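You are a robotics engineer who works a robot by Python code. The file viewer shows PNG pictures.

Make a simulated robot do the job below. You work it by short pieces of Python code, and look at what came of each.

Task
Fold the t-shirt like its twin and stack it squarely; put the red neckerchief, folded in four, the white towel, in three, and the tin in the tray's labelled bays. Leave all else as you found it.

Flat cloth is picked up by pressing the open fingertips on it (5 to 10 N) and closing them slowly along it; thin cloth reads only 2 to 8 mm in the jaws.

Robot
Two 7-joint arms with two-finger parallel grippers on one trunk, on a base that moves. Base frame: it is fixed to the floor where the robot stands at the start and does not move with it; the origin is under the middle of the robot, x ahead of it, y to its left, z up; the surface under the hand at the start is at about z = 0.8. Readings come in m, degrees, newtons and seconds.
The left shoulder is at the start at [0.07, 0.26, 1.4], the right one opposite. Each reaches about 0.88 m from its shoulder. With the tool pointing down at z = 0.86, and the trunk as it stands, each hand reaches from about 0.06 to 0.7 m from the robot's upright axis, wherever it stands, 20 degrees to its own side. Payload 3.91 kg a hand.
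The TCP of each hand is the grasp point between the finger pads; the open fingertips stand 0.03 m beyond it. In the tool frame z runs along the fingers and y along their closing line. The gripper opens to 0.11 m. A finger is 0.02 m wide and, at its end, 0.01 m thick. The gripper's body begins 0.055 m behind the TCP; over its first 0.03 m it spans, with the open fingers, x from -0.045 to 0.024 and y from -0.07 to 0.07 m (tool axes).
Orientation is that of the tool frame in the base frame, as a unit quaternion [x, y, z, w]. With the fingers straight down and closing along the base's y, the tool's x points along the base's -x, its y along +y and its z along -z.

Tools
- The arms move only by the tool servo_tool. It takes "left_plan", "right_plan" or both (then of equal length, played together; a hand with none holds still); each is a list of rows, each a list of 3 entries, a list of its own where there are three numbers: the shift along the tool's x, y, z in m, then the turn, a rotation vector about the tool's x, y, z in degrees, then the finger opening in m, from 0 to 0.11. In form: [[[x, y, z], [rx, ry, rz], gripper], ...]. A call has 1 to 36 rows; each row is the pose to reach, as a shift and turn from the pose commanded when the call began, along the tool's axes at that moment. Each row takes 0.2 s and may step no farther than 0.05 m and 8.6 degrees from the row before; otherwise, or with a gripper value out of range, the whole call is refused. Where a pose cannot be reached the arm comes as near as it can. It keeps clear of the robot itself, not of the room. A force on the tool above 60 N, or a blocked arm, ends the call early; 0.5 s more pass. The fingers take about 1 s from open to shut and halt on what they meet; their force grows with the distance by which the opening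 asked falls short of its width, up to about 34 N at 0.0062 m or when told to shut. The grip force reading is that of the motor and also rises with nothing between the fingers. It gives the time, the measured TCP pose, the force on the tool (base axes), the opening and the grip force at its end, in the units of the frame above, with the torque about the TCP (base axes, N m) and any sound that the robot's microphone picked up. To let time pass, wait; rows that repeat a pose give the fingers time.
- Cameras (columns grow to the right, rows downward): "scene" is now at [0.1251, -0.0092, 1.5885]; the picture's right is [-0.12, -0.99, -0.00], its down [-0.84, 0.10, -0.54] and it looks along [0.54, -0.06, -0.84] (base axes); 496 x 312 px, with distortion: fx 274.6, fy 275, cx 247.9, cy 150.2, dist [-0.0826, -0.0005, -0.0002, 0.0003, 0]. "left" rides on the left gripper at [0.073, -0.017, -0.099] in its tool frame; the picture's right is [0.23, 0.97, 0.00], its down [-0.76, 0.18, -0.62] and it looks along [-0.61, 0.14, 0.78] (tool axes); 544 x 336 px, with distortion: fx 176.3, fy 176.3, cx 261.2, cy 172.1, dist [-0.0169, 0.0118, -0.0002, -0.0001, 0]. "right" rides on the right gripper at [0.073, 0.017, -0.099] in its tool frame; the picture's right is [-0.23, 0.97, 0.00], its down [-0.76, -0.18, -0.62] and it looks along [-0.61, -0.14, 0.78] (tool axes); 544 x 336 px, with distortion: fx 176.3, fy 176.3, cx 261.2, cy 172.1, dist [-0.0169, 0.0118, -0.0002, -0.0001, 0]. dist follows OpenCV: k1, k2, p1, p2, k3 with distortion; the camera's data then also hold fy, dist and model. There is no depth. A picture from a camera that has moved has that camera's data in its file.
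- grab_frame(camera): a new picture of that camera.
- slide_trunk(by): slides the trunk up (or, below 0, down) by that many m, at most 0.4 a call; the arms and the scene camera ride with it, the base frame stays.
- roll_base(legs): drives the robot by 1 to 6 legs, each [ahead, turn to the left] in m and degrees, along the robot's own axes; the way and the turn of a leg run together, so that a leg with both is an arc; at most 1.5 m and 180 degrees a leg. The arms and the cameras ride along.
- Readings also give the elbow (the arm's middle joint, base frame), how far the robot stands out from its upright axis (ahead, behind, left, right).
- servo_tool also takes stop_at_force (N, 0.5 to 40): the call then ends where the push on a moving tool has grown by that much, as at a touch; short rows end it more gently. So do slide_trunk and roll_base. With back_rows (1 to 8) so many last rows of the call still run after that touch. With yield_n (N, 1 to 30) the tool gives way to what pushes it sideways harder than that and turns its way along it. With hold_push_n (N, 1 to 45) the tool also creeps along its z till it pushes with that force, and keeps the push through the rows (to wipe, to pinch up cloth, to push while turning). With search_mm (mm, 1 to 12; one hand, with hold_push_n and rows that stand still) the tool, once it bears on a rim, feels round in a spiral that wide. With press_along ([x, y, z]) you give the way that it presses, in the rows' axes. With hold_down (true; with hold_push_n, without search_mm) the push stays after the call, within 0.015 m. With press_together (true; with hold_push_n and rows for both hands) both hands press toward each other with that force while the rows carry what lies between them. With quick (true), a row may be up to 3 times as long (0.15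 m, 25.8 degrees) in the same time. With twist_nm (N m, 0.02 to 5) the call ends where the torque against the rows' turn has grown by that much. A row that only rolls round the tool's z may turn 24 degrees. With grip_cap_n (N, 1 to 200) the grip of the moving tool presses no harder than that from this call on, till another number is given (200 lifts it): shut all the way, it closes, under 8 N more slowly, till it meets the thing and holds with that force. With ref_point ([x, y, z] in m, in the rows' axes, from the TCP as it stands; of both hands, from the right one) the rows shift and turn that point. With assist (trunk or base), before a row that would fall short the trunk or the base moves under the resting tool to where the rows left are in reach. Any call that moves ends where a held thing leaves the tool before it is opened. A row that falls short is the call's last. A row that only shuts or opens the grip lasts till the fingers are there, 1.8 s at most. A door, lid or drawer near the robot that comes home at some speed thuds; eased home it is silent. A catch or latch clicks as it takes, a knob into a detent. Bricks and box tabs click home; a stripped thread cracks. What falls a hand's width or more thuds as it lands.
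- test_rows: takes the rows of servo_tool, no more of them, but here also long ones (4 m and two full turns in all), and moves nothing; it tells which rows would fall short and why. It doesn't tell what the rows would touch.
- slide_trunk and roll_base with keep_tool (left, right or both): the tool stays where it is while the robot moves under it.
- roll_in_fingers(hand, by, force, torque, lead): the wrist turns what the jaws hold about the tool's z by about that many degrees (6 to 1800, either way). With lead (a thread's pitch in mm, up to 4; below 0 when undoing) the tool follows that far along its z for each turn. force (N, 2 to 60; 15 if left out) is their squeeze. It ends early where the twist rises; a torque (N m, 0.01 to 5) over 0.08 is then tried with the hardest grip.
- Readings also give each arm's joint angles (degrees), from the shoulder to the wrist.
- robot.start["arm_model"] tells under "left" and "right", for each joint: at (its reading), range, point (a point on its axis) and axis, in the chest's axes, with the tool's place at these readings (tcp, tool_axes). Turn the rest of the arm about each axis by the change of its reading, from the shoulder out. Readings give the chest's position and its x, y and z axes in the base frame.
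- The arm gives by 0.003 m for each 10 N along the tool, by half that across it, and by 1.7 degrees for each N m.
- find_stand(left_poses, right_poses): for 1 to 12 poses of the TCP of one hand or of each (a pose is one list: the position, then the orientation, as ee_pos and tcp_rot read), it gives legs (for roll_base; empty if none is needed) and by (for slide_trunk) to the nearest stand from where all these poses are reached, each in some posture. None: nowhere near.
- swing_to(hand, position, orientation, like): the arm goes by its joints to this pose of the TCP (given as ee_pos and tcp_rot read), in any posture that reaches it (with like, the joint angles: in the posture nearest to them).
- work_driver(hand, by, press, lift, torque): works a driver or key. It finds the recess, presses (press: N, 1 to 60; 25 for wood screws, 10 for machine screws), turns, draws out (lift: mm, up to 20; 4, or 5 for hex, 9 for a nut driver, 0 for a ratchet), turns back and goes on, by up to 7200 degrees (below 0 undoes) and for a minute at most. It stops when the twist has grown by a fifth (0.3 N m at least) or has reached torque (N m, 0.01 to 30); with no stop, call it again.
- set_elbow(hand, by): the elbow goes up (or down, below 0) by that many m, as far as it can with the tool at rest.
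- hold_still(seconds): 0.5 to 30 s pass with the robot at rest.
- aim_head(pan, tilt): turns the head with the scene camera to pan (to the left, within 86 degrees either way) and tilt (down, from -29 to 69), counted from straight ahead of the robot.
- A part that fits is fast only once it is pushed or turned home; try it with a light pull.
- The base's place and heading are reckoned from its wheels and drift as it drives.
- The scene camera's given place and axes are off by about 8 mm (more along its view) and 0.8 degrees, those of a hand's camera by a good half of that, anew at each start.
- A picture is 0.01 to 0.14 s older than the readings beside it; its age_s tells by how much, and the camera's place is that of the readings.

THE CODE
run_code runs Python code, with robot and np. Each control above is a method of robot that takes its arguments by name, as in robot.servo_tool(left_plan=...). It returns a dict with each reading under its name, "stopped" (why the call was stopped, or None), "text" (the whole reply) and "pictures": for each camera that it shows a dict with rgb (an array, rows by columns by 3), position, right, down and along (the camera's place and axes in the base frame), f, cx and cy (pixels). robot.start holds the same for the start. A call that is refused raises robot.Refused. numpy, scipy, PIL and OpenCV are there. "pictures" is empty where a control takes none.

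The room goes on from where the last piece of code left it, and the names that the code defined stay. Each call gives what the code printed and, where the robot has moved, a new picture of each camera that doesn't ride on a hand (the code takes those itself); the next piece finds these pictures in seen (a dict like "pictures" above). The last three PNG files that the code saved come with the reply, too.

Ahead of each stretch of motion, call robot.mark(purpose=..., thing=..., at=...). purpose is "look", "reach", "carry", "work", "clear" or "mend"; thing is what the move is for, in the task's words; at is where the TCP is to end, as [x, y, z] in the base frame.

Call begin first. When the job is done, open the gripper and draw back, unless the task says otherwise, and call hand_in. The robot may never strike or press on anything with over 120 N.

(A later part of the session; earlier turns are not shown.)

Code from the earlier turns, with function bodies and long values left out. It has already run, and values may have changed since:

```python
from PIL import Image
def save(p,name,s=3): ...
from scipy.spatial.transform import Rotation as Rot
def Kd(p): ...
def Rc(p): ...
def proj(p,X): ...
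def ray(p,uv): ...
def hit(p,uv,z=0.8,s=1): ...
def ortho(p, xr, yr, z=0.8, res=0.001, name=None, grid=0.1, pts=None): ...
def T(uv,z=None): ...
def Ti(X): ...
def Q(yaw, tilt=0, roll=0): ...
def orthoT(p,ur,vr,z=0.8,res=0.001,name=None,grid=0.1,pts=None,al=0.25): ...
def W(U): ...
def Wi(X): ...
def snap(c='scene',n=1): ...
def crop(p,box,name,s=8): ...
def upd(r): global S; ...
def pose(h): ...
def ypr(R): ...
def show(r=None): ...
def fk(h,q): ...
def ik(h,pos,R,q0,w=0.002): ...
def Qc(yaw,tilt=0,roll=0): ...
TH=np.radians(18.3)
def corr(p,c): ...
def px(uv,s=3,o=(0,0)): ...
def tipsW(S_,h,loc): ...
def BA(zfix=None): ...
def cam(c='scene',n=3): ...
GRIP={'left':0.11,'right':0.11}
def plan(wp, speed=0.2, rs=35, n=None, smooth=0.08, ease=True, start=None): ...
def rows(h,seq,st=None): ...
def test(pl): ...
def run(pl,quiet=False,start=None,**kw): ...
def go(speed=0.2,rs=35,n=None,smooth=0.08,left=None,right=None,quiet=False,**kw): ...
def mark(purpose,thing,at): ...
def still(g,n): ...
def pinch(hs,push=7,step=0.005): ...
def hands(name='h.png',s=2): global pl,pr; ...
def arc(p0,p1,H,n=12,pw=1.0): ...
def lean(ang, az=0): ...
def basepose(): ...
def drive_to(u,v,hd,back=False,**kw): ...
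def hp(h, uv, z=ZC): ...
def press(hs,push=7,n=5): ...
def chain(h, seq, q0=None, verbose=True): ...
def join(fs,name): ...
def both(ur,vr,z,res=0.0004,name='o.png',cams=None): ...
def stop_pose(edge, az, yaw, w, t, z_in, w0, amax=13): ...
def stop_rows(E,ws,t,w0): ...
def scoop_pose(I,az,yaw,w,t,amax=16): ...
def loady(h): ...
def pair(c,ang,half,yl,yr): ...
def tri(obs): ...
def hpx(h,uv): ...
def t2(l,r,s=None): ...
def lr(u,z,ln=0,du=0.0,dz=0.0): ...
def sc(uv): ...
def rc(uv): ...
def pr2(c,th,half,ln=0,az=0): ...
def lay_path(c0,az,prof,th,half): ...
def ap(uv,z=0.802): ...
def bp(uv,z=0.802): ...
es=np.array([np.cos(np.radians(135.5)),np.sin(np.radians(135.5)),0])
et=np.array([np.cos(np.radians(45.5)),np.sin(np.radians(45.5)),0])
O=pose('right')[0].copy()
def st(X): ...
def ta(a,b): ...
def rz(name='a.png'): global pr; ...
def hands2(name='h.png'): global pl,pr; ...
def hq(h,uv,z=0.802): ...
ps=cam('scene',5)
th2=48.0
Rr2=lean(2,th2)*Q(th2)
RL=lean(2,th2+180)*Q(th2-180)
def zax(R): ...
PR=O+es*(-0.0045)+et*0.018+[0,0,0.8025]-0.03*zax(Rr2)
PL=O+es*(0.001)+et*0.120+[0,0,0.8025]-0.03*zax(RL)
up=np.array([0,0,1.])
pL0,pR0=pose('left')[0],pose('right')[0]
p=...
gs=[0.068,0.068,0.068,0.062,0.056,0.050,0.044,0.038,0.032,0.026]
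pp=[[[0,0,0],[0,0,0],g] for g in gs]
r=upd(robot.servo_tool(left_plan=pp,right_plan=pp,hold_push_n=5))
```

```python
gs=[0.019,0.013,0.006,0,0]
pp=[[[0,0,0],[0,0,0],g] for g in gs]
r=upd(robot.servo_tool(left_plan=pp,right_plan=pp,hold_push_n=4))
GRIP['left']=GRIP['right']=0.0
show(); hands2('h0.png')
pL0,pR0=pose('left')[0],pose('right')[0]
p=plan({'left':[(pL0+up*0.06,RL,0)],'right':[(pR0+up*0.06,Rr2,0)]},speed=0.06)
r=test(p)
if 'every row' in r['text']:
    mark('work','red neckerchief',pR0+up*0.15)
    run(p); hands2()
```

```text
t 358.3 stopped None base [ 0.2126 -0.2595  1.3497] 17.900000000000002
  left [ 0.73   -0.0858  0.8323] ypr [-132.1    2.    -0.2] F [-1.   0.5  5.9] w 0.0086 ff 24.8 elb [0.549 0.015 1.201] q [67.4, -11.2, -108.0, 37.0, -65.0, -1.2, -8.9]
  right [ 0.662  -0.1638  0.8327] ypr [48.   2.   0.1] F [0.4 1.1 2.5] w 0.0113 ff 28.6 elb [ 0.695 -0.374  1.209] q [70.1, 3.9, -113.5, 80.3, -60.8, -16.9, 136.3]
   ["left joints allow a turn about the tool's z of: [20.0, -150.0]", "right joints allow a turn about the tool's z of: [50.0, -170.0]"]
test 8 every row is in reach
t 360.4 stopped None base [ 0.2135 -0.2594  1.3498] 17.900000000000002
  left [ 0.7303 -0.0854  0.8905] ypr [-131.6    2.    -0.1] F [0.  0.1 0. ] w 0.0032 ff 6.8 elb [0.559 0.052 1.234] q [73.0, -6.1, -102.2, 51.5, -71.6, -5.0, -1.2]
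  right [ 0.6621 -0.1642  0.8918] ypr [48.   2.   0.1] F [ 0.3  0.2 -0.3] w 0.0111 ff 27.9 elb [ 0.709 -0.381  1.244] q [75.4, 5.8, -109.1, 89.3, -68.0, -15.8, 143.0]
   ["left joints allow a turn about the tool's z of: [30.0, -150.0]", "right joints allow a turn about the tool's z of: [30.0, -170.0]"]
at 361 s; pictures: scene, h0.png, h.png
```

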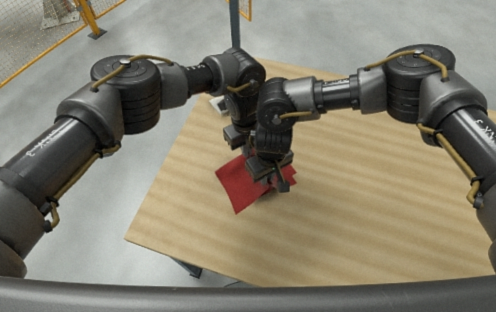

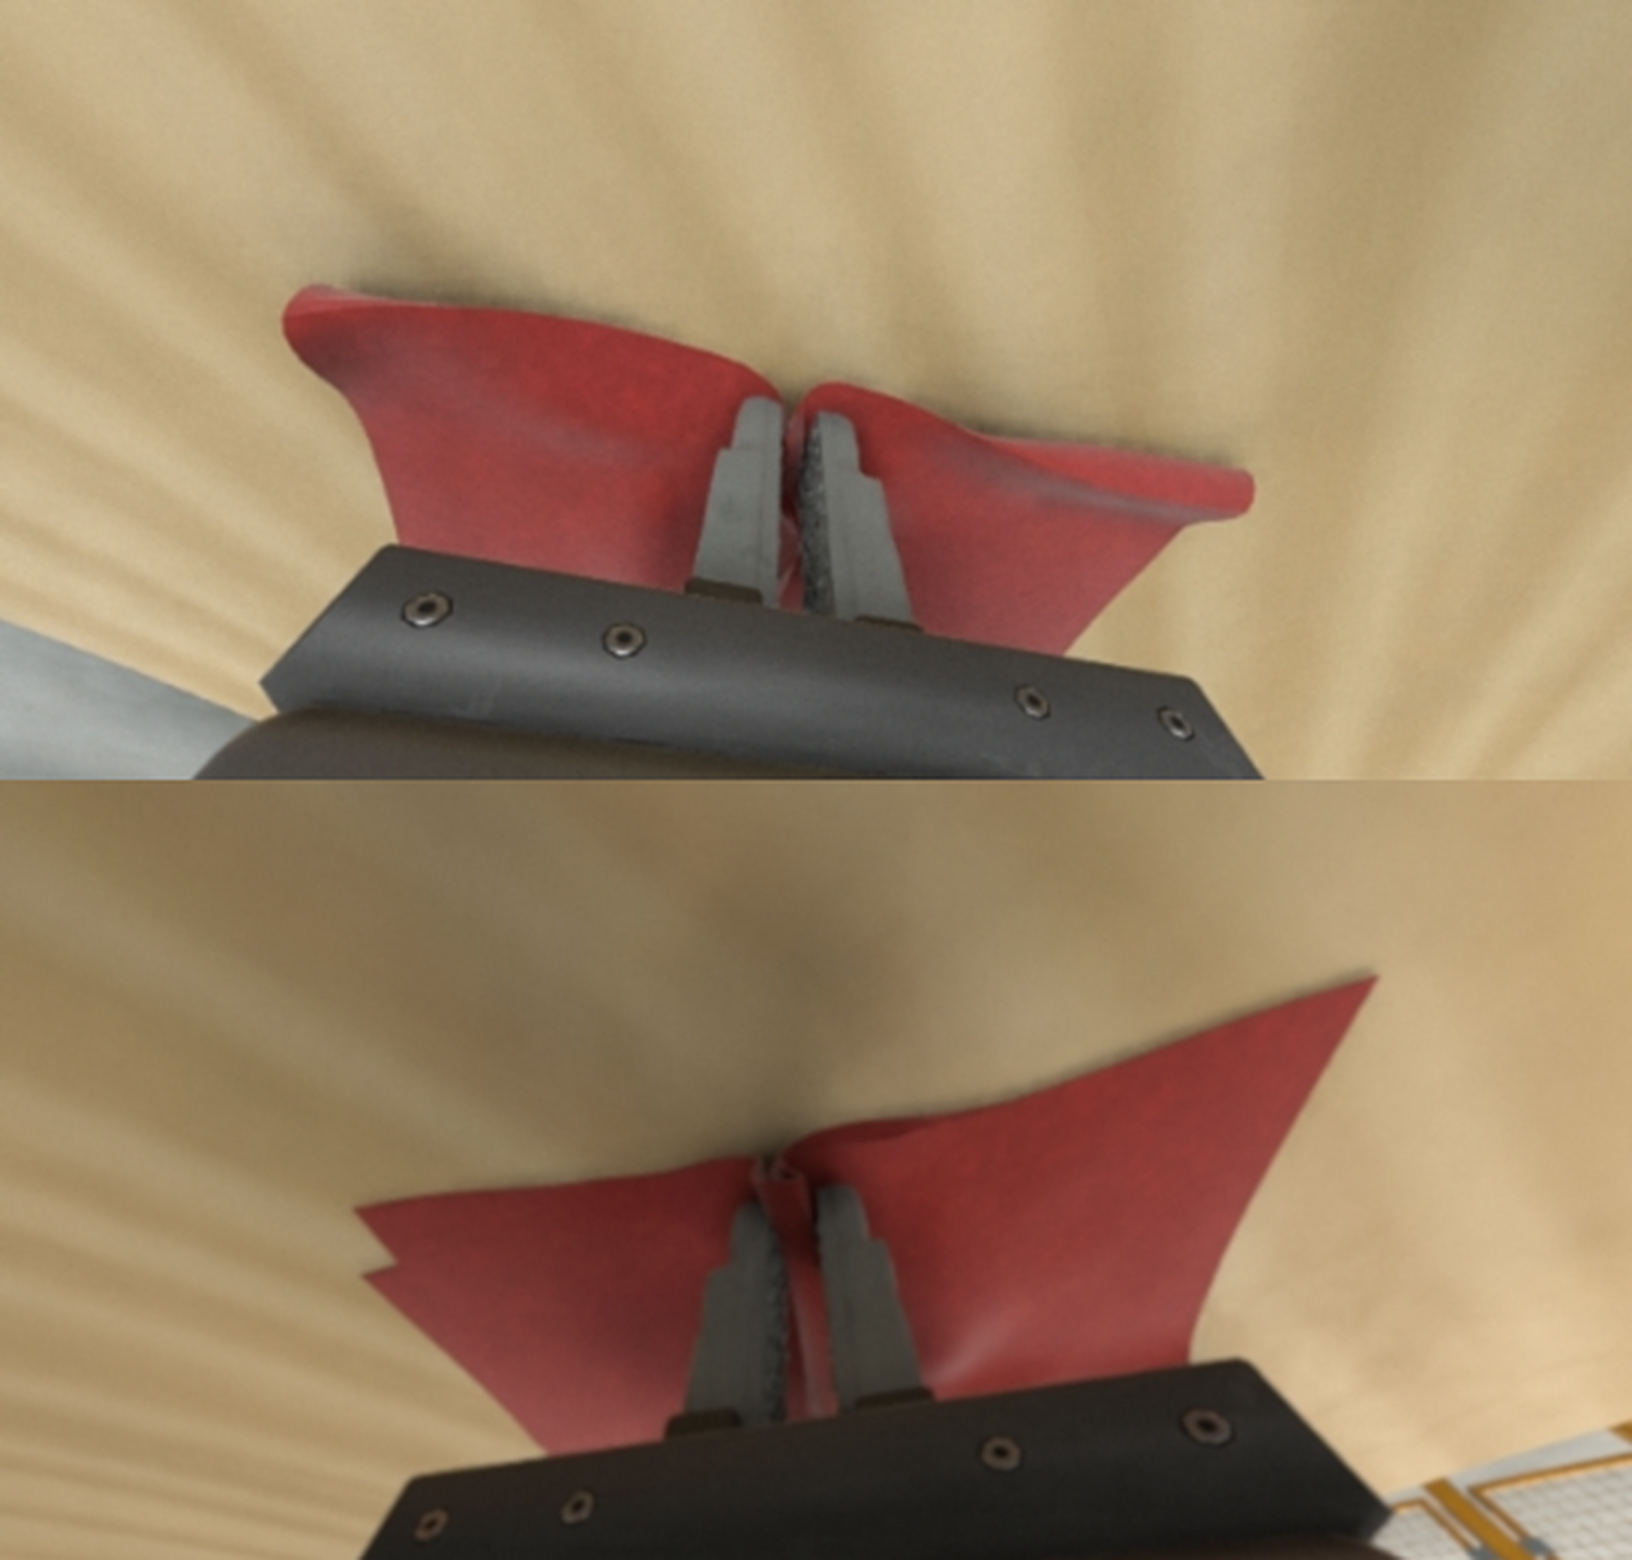

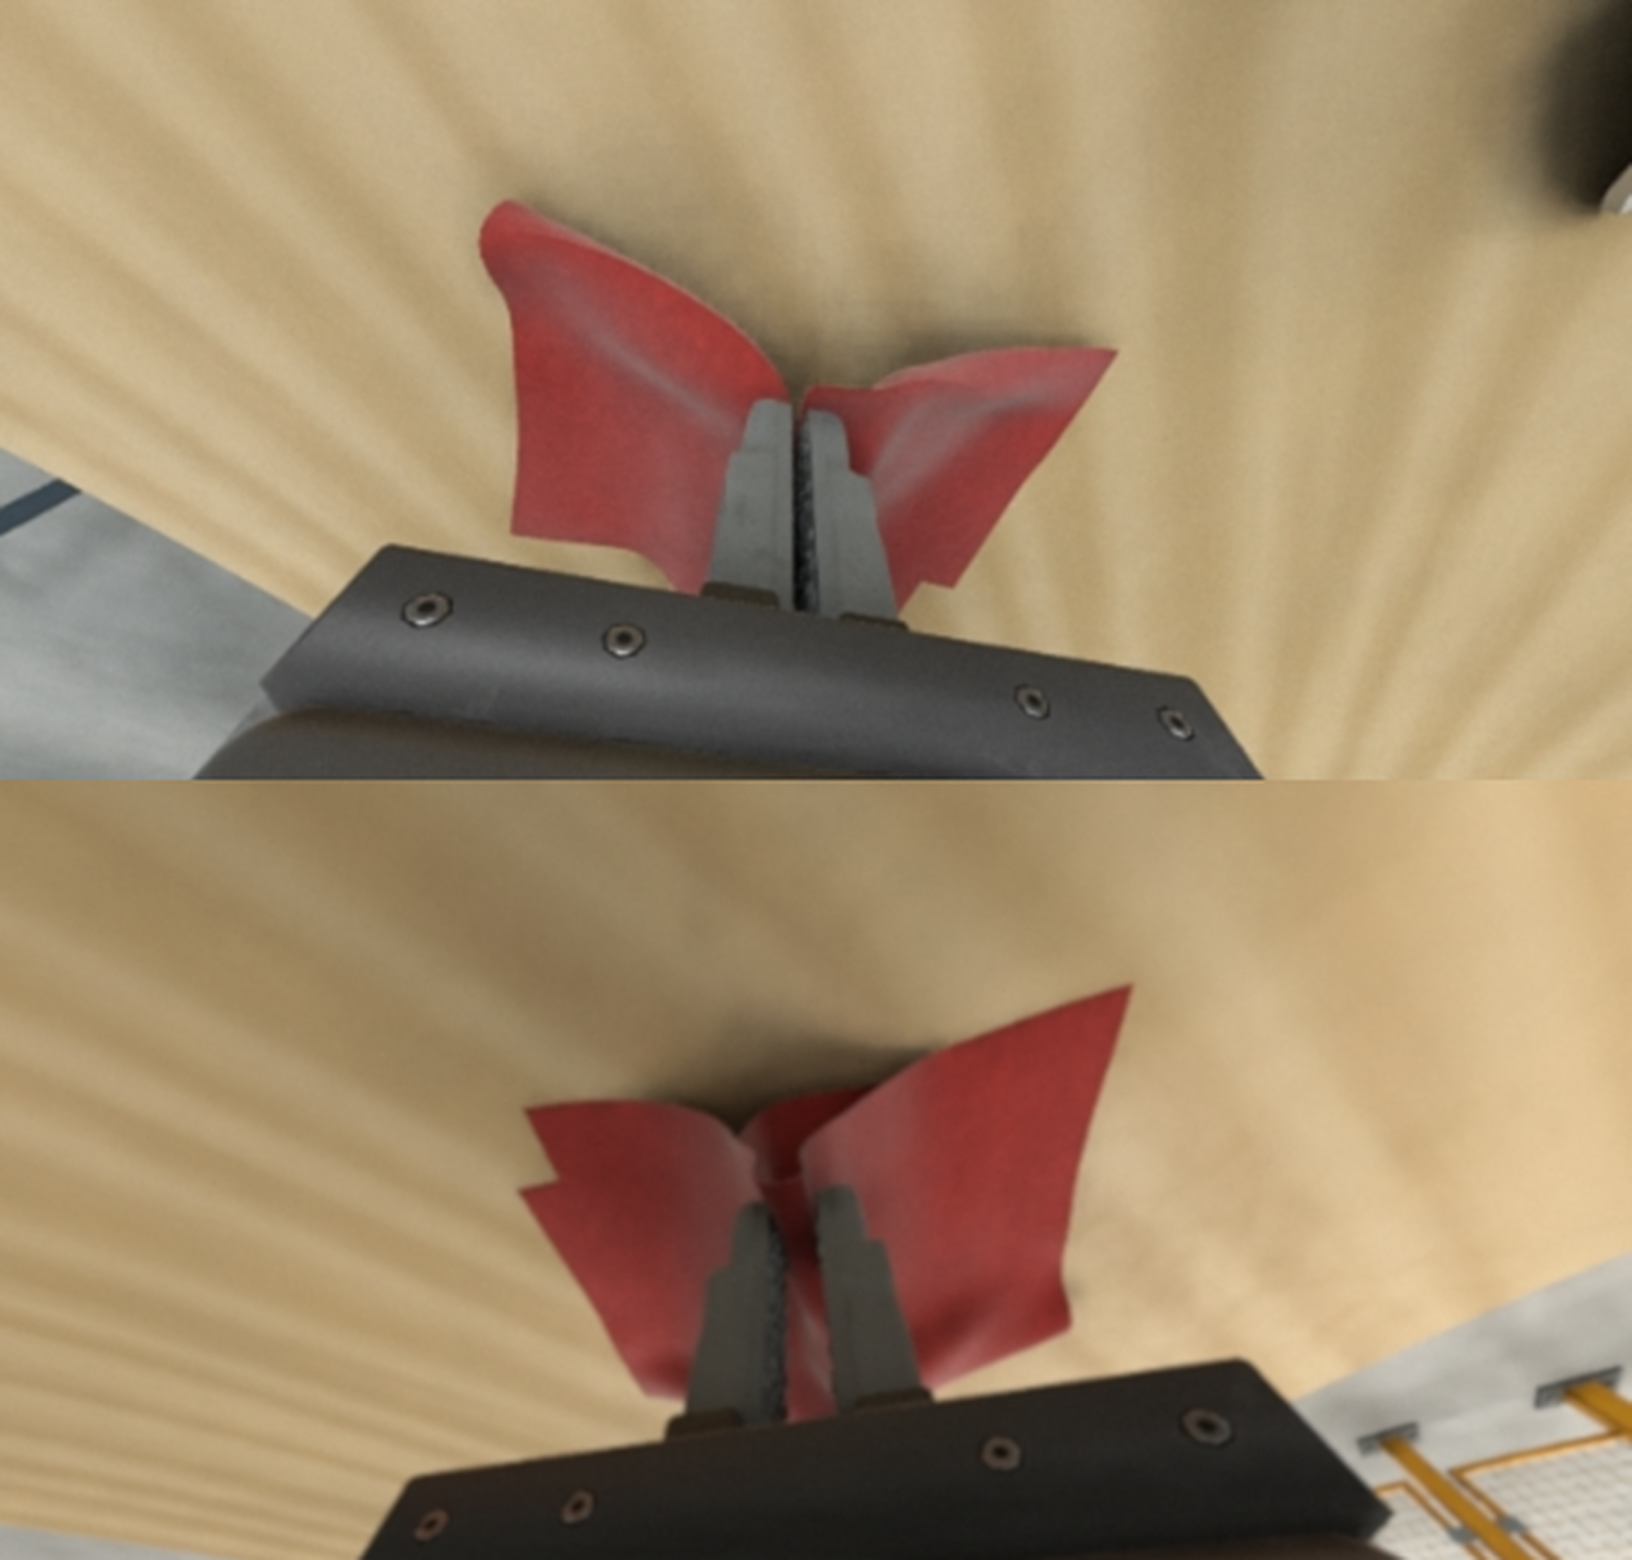

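```python
print(st(hq('right',[(526,1109),(519,1191),(1132,985),(880,1085),(790,1100),(745,1135),(930,1052),(640,1100)])))
print(st(hq('left',[(512,533),(953,587),(920,582)])))
pr=cam('right',8); ps=cam('scene',8)
im=pr['rgb'][85:165,205:325].astype(float); im=(np.clip(im/150,0,1)**0.7*255).astype(np.uint8)
Image.fromarray(im).resize((120*12,80*12),Image.BICUBIC).save('a.png')
im=ps['rgb'][145:230,205:315].astype(float); im=(np.clip(im/200,0,1)**0.7*255).astype(np.uint8)
Image.fromarray(im).resize((110*12,85*12),Image.BICUBIC).save('b.png')
```

```text
[[-0.098 -0.01   0.802]
 [-0.116  0.02   0.802]
 [ 0.102 -0.01   0.802]
 [ 0.024  0.005  0.802]
 [-0.007  0.005  0.802]
 [-0.025  0.014  0.802]
 [ 0.041 -0.002  0.802]
 [-0.058 -0.005  0.802]]
[[ 0.104 -0.004  0.802]
 [-0.114  0.024  0.802]
 [-0.096  0.023  0.802]]
at 361 s; pictures: a.png, b.png
```

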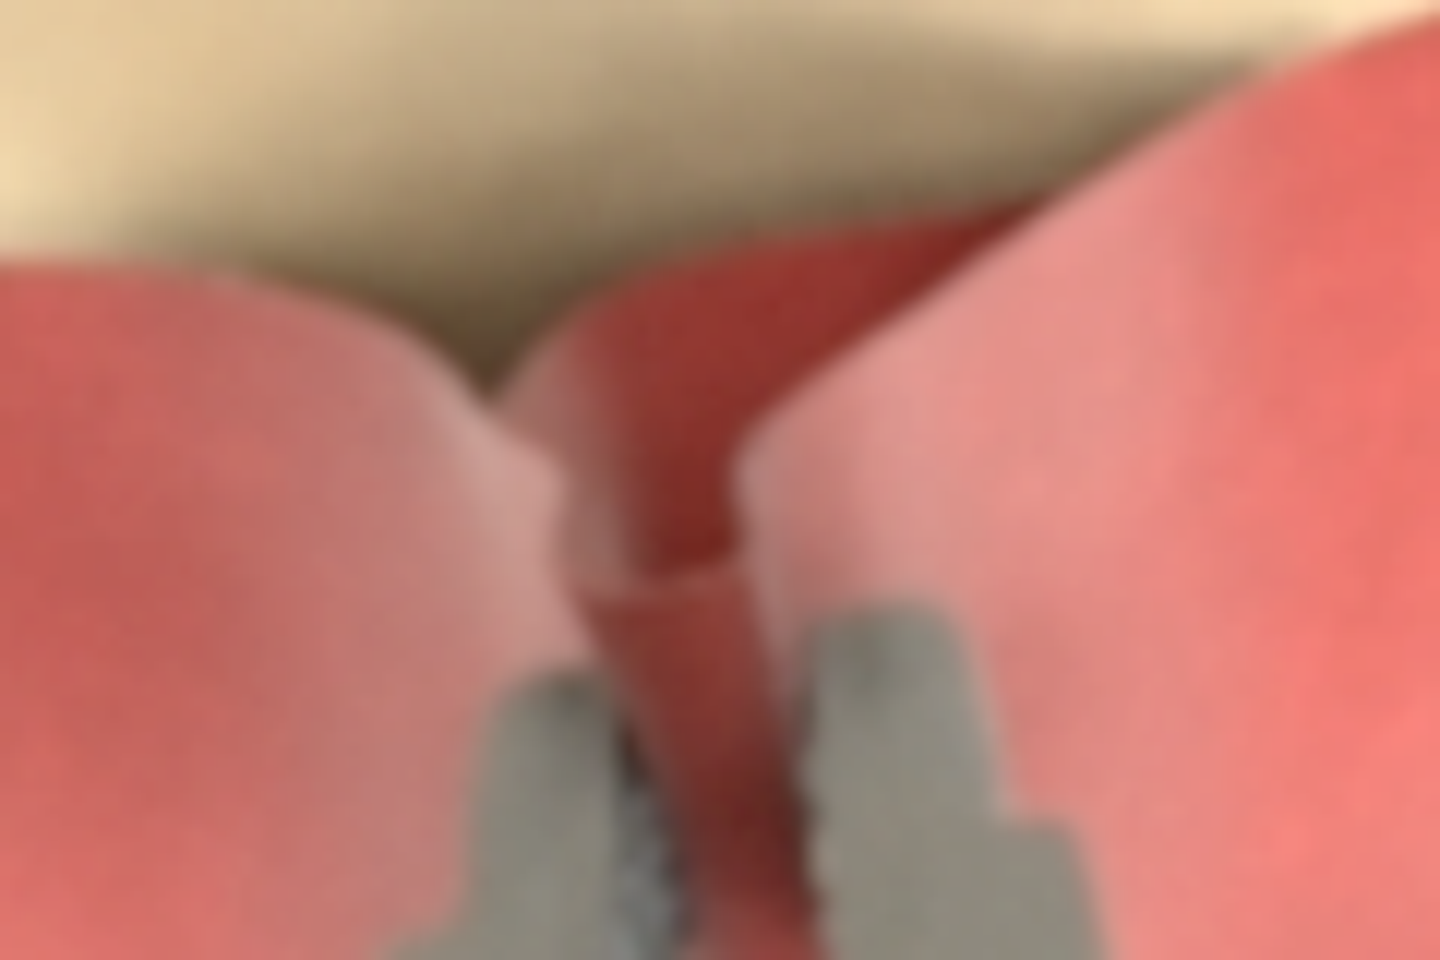

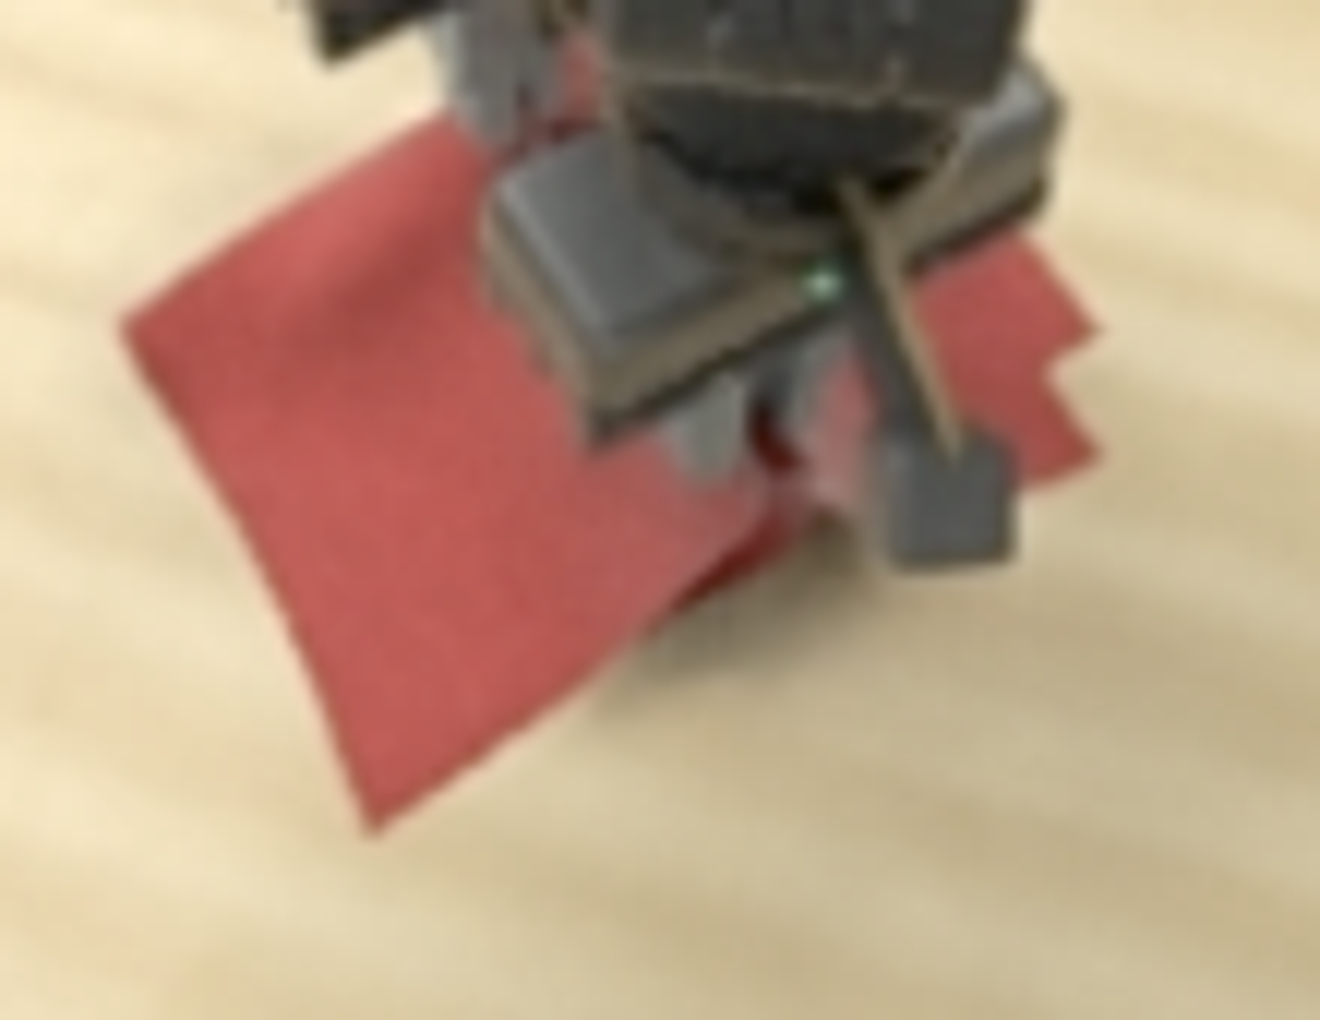

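```python
pL0,pR0=pose('left')[0],pose('right')[0]
PR2=O+es*(-0.007)+et*0.022+[0,0,0.809]-0.03*zax(Rr2)
PL2=pL0-up*0.022+et*0.002
p=plan({'left':[(pL0-up*0.015,RL,0),(pL0-up*0.018,RL,0),(PL2,RL,0)],'right':[(pR0-up*0.015,Rr2,0),(pR0-up*0.018,Rr2,0.055),(PR2,Rr2,0.06)]},speed=0.05,smooth=0.0)
r=test(p)
if 'every row' in r['text']:
    mark('mend','red neckerchief',PR2)
    run(p); rz()
```

```text
test 10 every row is in reach
t 363.3 stopped None base [ 0.2125 -0.2599  1.3503] 17.8
  left [ 0.7305 -0.0844  0.8687] ypr [-132.1    1.5    0.2] F [-0.  -0.1  0.2] w 0.0032 ff 6.4 elb [0.555 0.044 1.222] q [70.9, -7.2, -104.0, 47.5, -68.8, -4.9, -4.1]
  right [ 0.6664 -0.1629  0.8421] ypr [47.9  1.8 -0.5] F [ 0.5 -1.2 10.1] w 0.0594 ff 0.9 elb [ 0.696 -0.373  1.215] q [70.9, 3.8, -112.6, 80.4, -62.5, -16.7, 136.8]
   ["left joints allow a turn about the tool's z of: [20.0, -130.0]", "right joints allow a turn about the tool's z of: [50.0, -320.0]"]
at 364 s; pictures: scene, a.png
```

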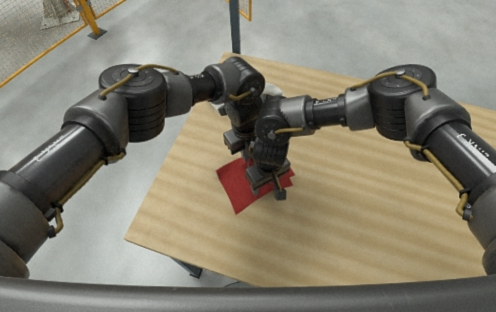

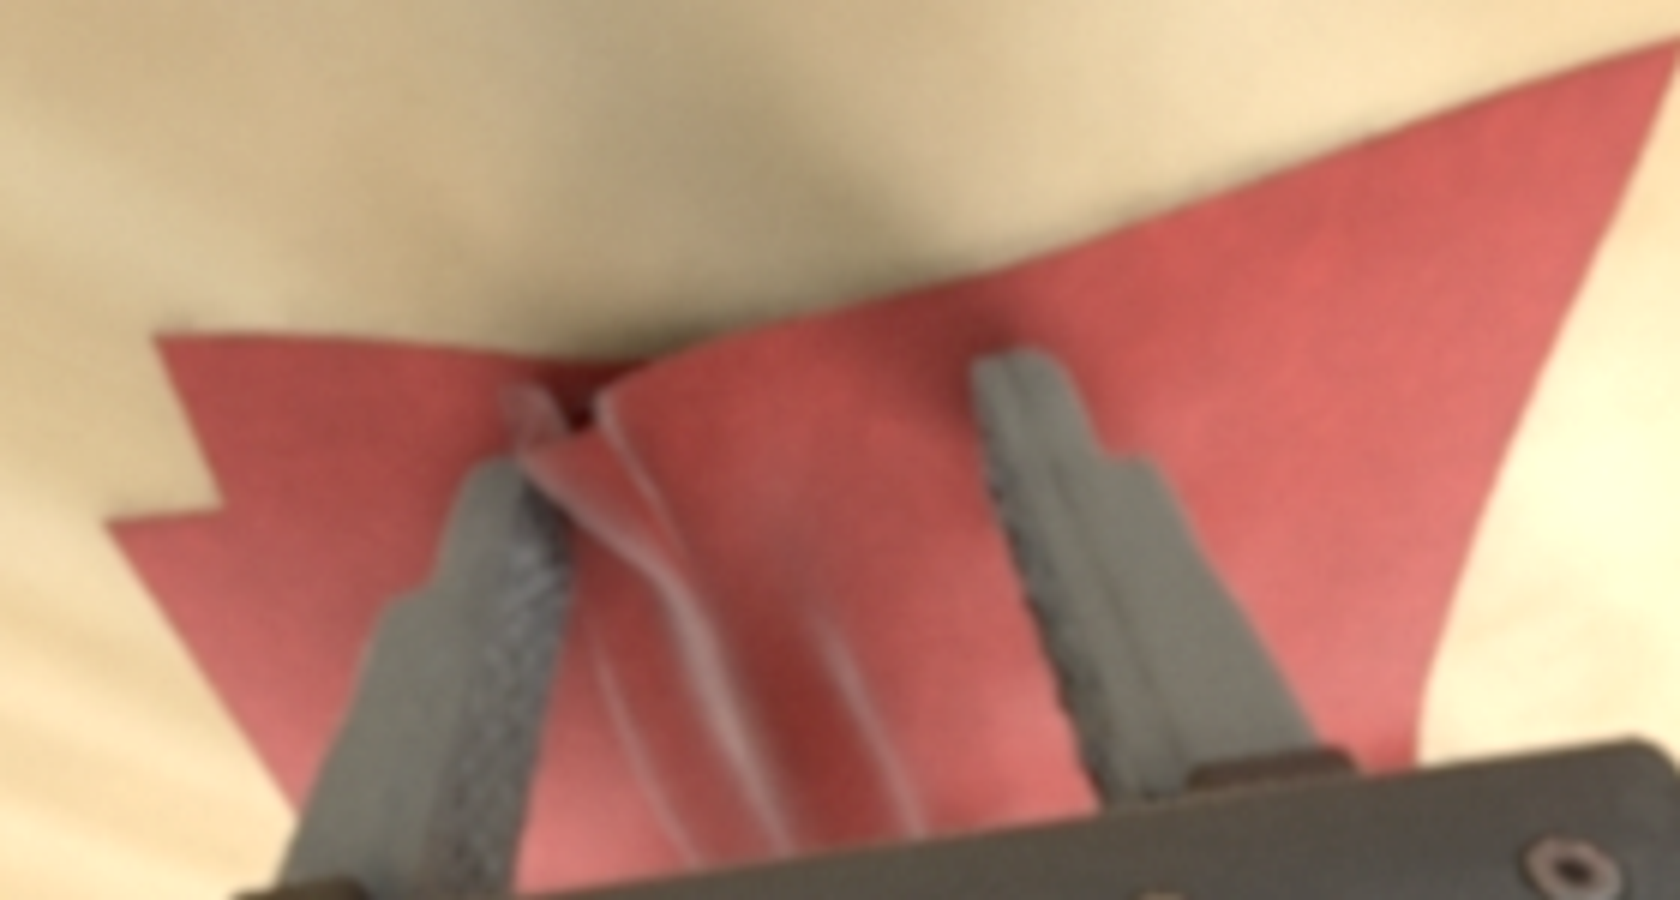

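```python
pL0,pR0=pose('left')[0],pose('right')[0]
def SP(s,t,z): return O+es*s+et*t+up*z
QL=Q(-125); QR=Q(55)
p=plan({'left':[(pL0,RL,0.03),(pL0+up*0.025,RL,0.03),(SP(0.075,0.115,0.895),QL,0.0),(SP(0.082,0.025,0.87),QL,0)],
        'right':[(pR0+up*0.02,Rr2,0.06),(pR0+up*0.05,Rr2,0.06),(SP(-0.08,0.025,0.89),QR,0.0),(SP(-0.082,0.03,0.87),QR,0)]},speed=0.12,smooth=0.05)
r=test(p)
if 'every row' in r['text']:
    mark('mend','red neckerchief',SP(-0.08,0.03,0.832))
    run(p); hands2()
```

```text
test 12 every row is in reach
t 366.5 stopped None base [ 0.2134 -0.2593  1.3504] 17.900000000000002
  left [ 0.6059 -0.0965  0.8708] ypr [-125.1    0.2   -0.1] F [0.2 0.3 0.2] w 0.0 ff 26.8 elb [0.541 0.112 1.221] q [71.5, 3.3, -108.9, 88.9, -69.7, -17.8, 32.4]
  right [ 0.7254 -0.2074  0.8659] ypr [54.9  0.2  0.3] F [0.1 0.7 0. ] w 0.0 ff 25.6 elb [ 0.718 -0.414  1.245] q [75.6, 10.7, -113.3, 79.9, -61.7, -9.3, 122.8]
   ["left joints allow a turn about the tool's z of: [220.0, -140.0]", "right joints allow a turn about the tool's z of: [60.0, -310.0]"]
at 367 s; pictures: scene, h.png
```

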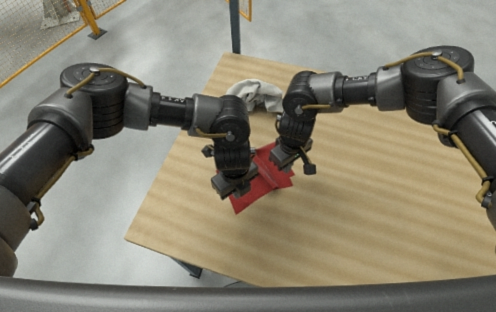

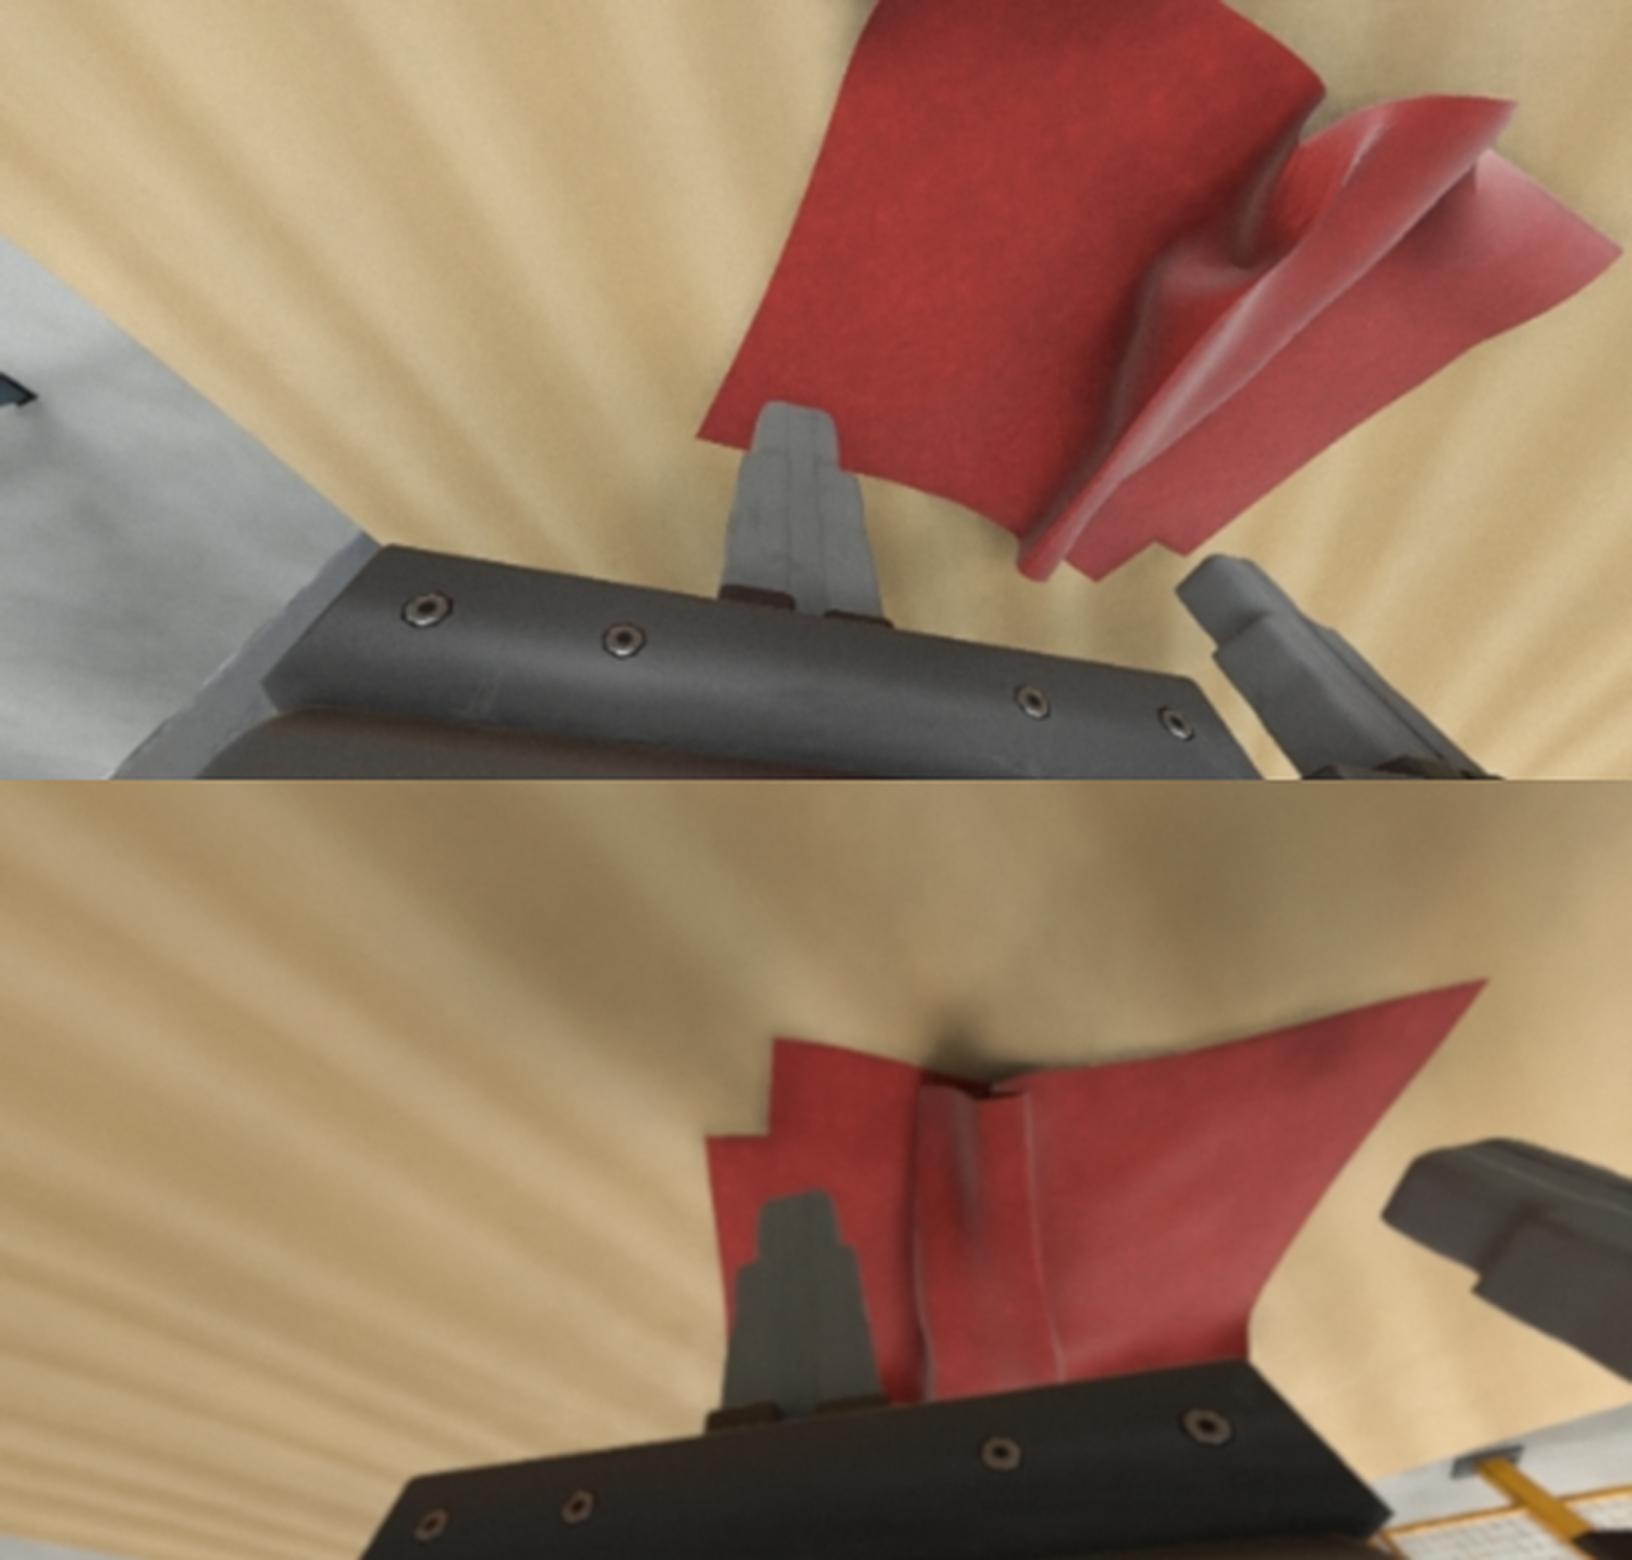

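```python
print(st(hq('right',[(774,1038),(706,1137),(768,1134),(1490,978),(920,1068),(728,1330)])))
print(st(hq('left',[(697,436),(1186,555),(1097,581),(1622,252),(1155,541)])))
```

```text
[[-0.087 -0.011  0.802]
 [-0.11   0.016  0.802]
 [-0.091  0.017  0.802]
 [ 0.099 -0.011  0.802]
 [-0.045  0.     0.802]
 [-0.114  0.098  0.802]]
[[ 0.106 -0.007  0.802]
 [-0.104  0.019  0.802]
 [-0.08  -0.008  0.802]
 [-0.116  0.15   0.802]
 [-0.086  0.02   0.802]]
at 367 s; pictures: none, as the robot has not moved
```

```python
QL=Q(-132); QR=Q(37)
PD=SP(0.084,0.014,0.8325); PC=SP(-0.074,-0.007,0.832)
p=plan({'left':[(PD+up*0.012,QL,0),(PD,QL,0)],'right':[(PC+up*0.014,QR,0),(PC,QR,0)]},speed=0.08,smooth=0.03)
r=test(p)
PC2=SP(-0.097,0.007,0.832); QR2=Q(47)
p2=plan({'left':[(PD,QL,0)],'right':[(PC2,QR2,0)]},speed=0.03,start={'left':(PD,QL),'right':(PC,QR)})
if 'every row' in r['text']:
    mark('mend','red neckerchief',PC2)
    run(p)
    zl,zr=pose('left')[0][2],pose('right')[0][2]
    q={'left':[(PD,QL,0)]*3+p2['left'],'right':[(PC,QR,0)]*3+p2['right']}
    run(q,start={'left':(PD,QL),'right':(PC,QR)},hold_push_n=3)
    hands2()
```

```text
test 6 every row is in reach
t 368.0 stopped None base [ 0.2136 -0.2592  1.3504] 17.900000000000002
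  left [ 0.5973 -0.1038  0.8322] ypr [-131.8    0.1   -0.1] F [0.3 0.1 1.5] w 0.0 ff 26.6 elb [0.536 0.1   1.197] q [67.9, 1.6, -112.1, 84.5, -65.3, -19.7, 23.1]
  right [ 0.6949 -0.2298  0.8316] ypr [37.1 -0.1 -0.1] F [0.4 0.3 0. ] w 0.0 ff 25.7 elb [ 0.708 -0.436  1.208] q [69.4, 13.5, -110.7, 83.1, -62.4, -16.9, 140.0]
   ["left joints allow a turn about the tool's z of: [210.0, -160.0]", "right joints allow a turn about the tool's z of: [40.0, -330.0]"]
t 370.4 stopped None base [ 0.213  -0.2595  1.3504] 17.900000000000002
  left [ 0.5969 -0.1042  0.832 ] ypr [-131.8   -0.1   -0.1] F [0.6 0.1 2.9] w 0.0 ff 26.5 elb [0.535 0.1   1.197] q [67.9, 1.6, -112.1, 84.4, -65.3, -19.8, 23.1]
  right [ 0.7208 -0.2363  0.8312] ypr [46.8  0.1  0.4] F [-0.5  0.6  2.6] w 0.0 ff 26.2 elb [ 0.712 -0.439  1.216] q [70.8, 14.1, -112.4, 79.2, -59.8, -13.2, 126.4]
   ["left joints allow a turn about the tool's z of: [210.0, -160.0]", "right joints allow a turn about the tool's z of: [60.0, -310.0]"]
at 370 s; pictures: scene, h.png
```

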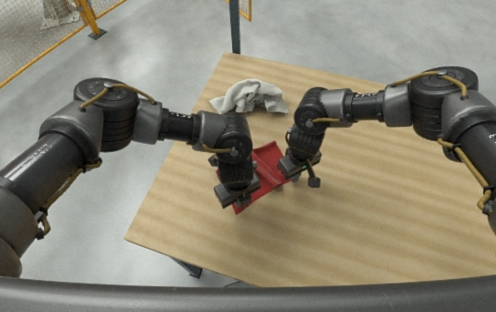

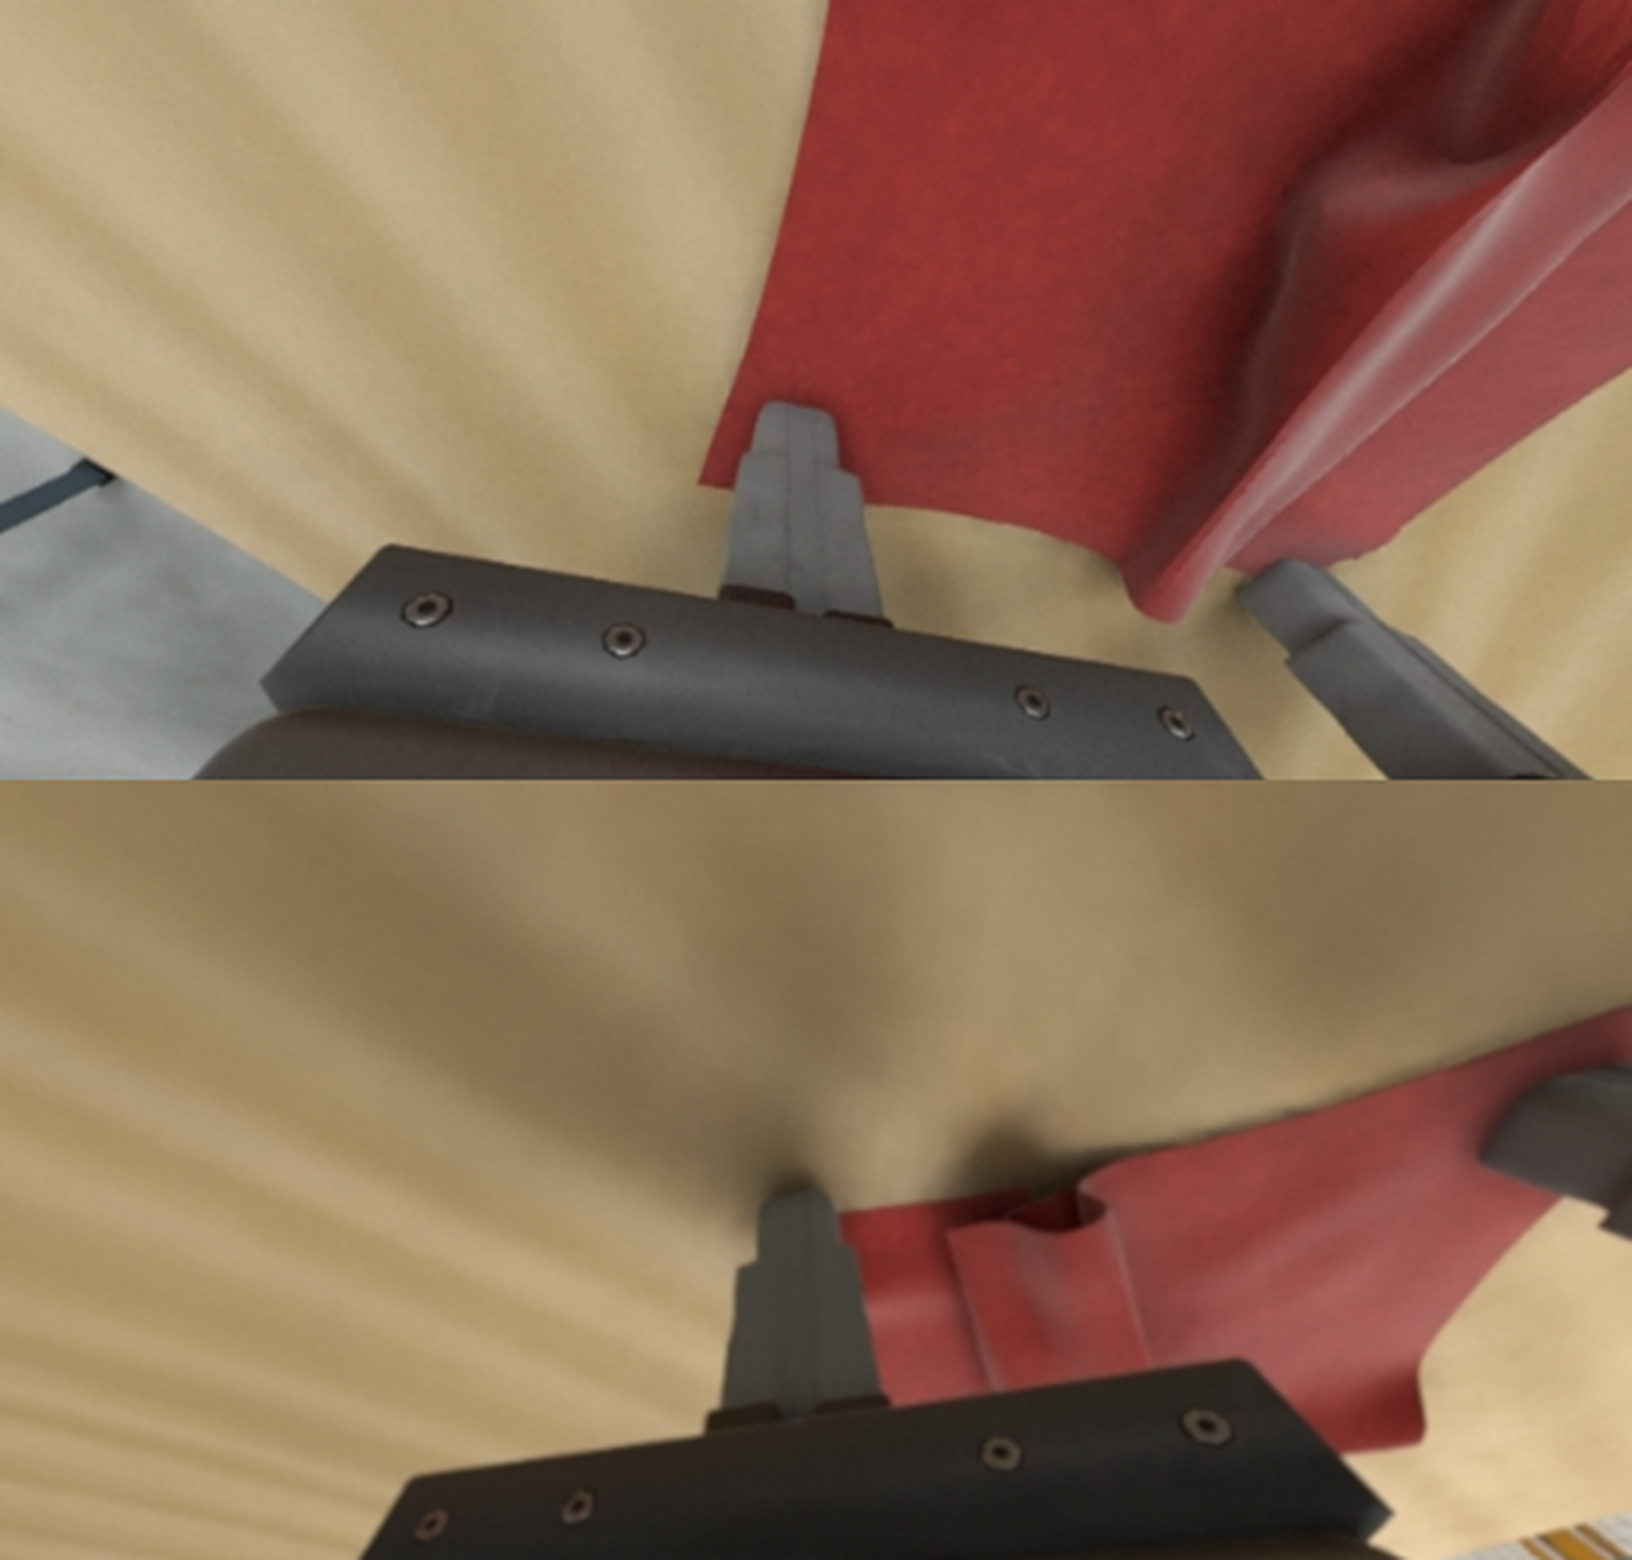

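```python
print(st(hq('left',[(1400,530),(1360,556),(1325,565),(1632,370)])))
pR0=pose('right')[0]
PC3=SP(-0.095,0.032,0.8325)
go(right=[(pR0+up*0.014,QR2,0),(PC3+up*0.018,QR2,0)],speed=0.06,smooth=0.03)
hands2()
```

```text
[[-0.109  0.037  0.802]
 [-0.108  0.025  0.802]
 [-0.1    0.018  0.802]
 [-0.109  0.09   0.802]]
t 372.0 stopped None base [ 0.2133 -0.2595  1.3504] 17.900000000000002
  left [ 0.597  -0.1042  0.832 ] ypr [-131.8    0.1   -0.1] F [0.3 0.2 3.1] w 0.0 ff 26.3 elb [0.535 0.1   1.197] q [67.9, 1.6, -112.1, 84.5, -65.3, -19.8, 23.1]
  right [ 0.7365 -0.2158  0.8492] ypr [47.3 -0.2 -0.1] F [ 0.4  0.4 -0.1] w 0.0 ff 25.8 elb [ 0.713 -0.418  1.228] q [72.7, 11.2, -111.2, 75.2, -62.4, -10.4, 125.3]
   ["right joints allow a turn about the tool's z of: [60.0, -310.0]"]
at 372 s; pictures: scene, h.png
```

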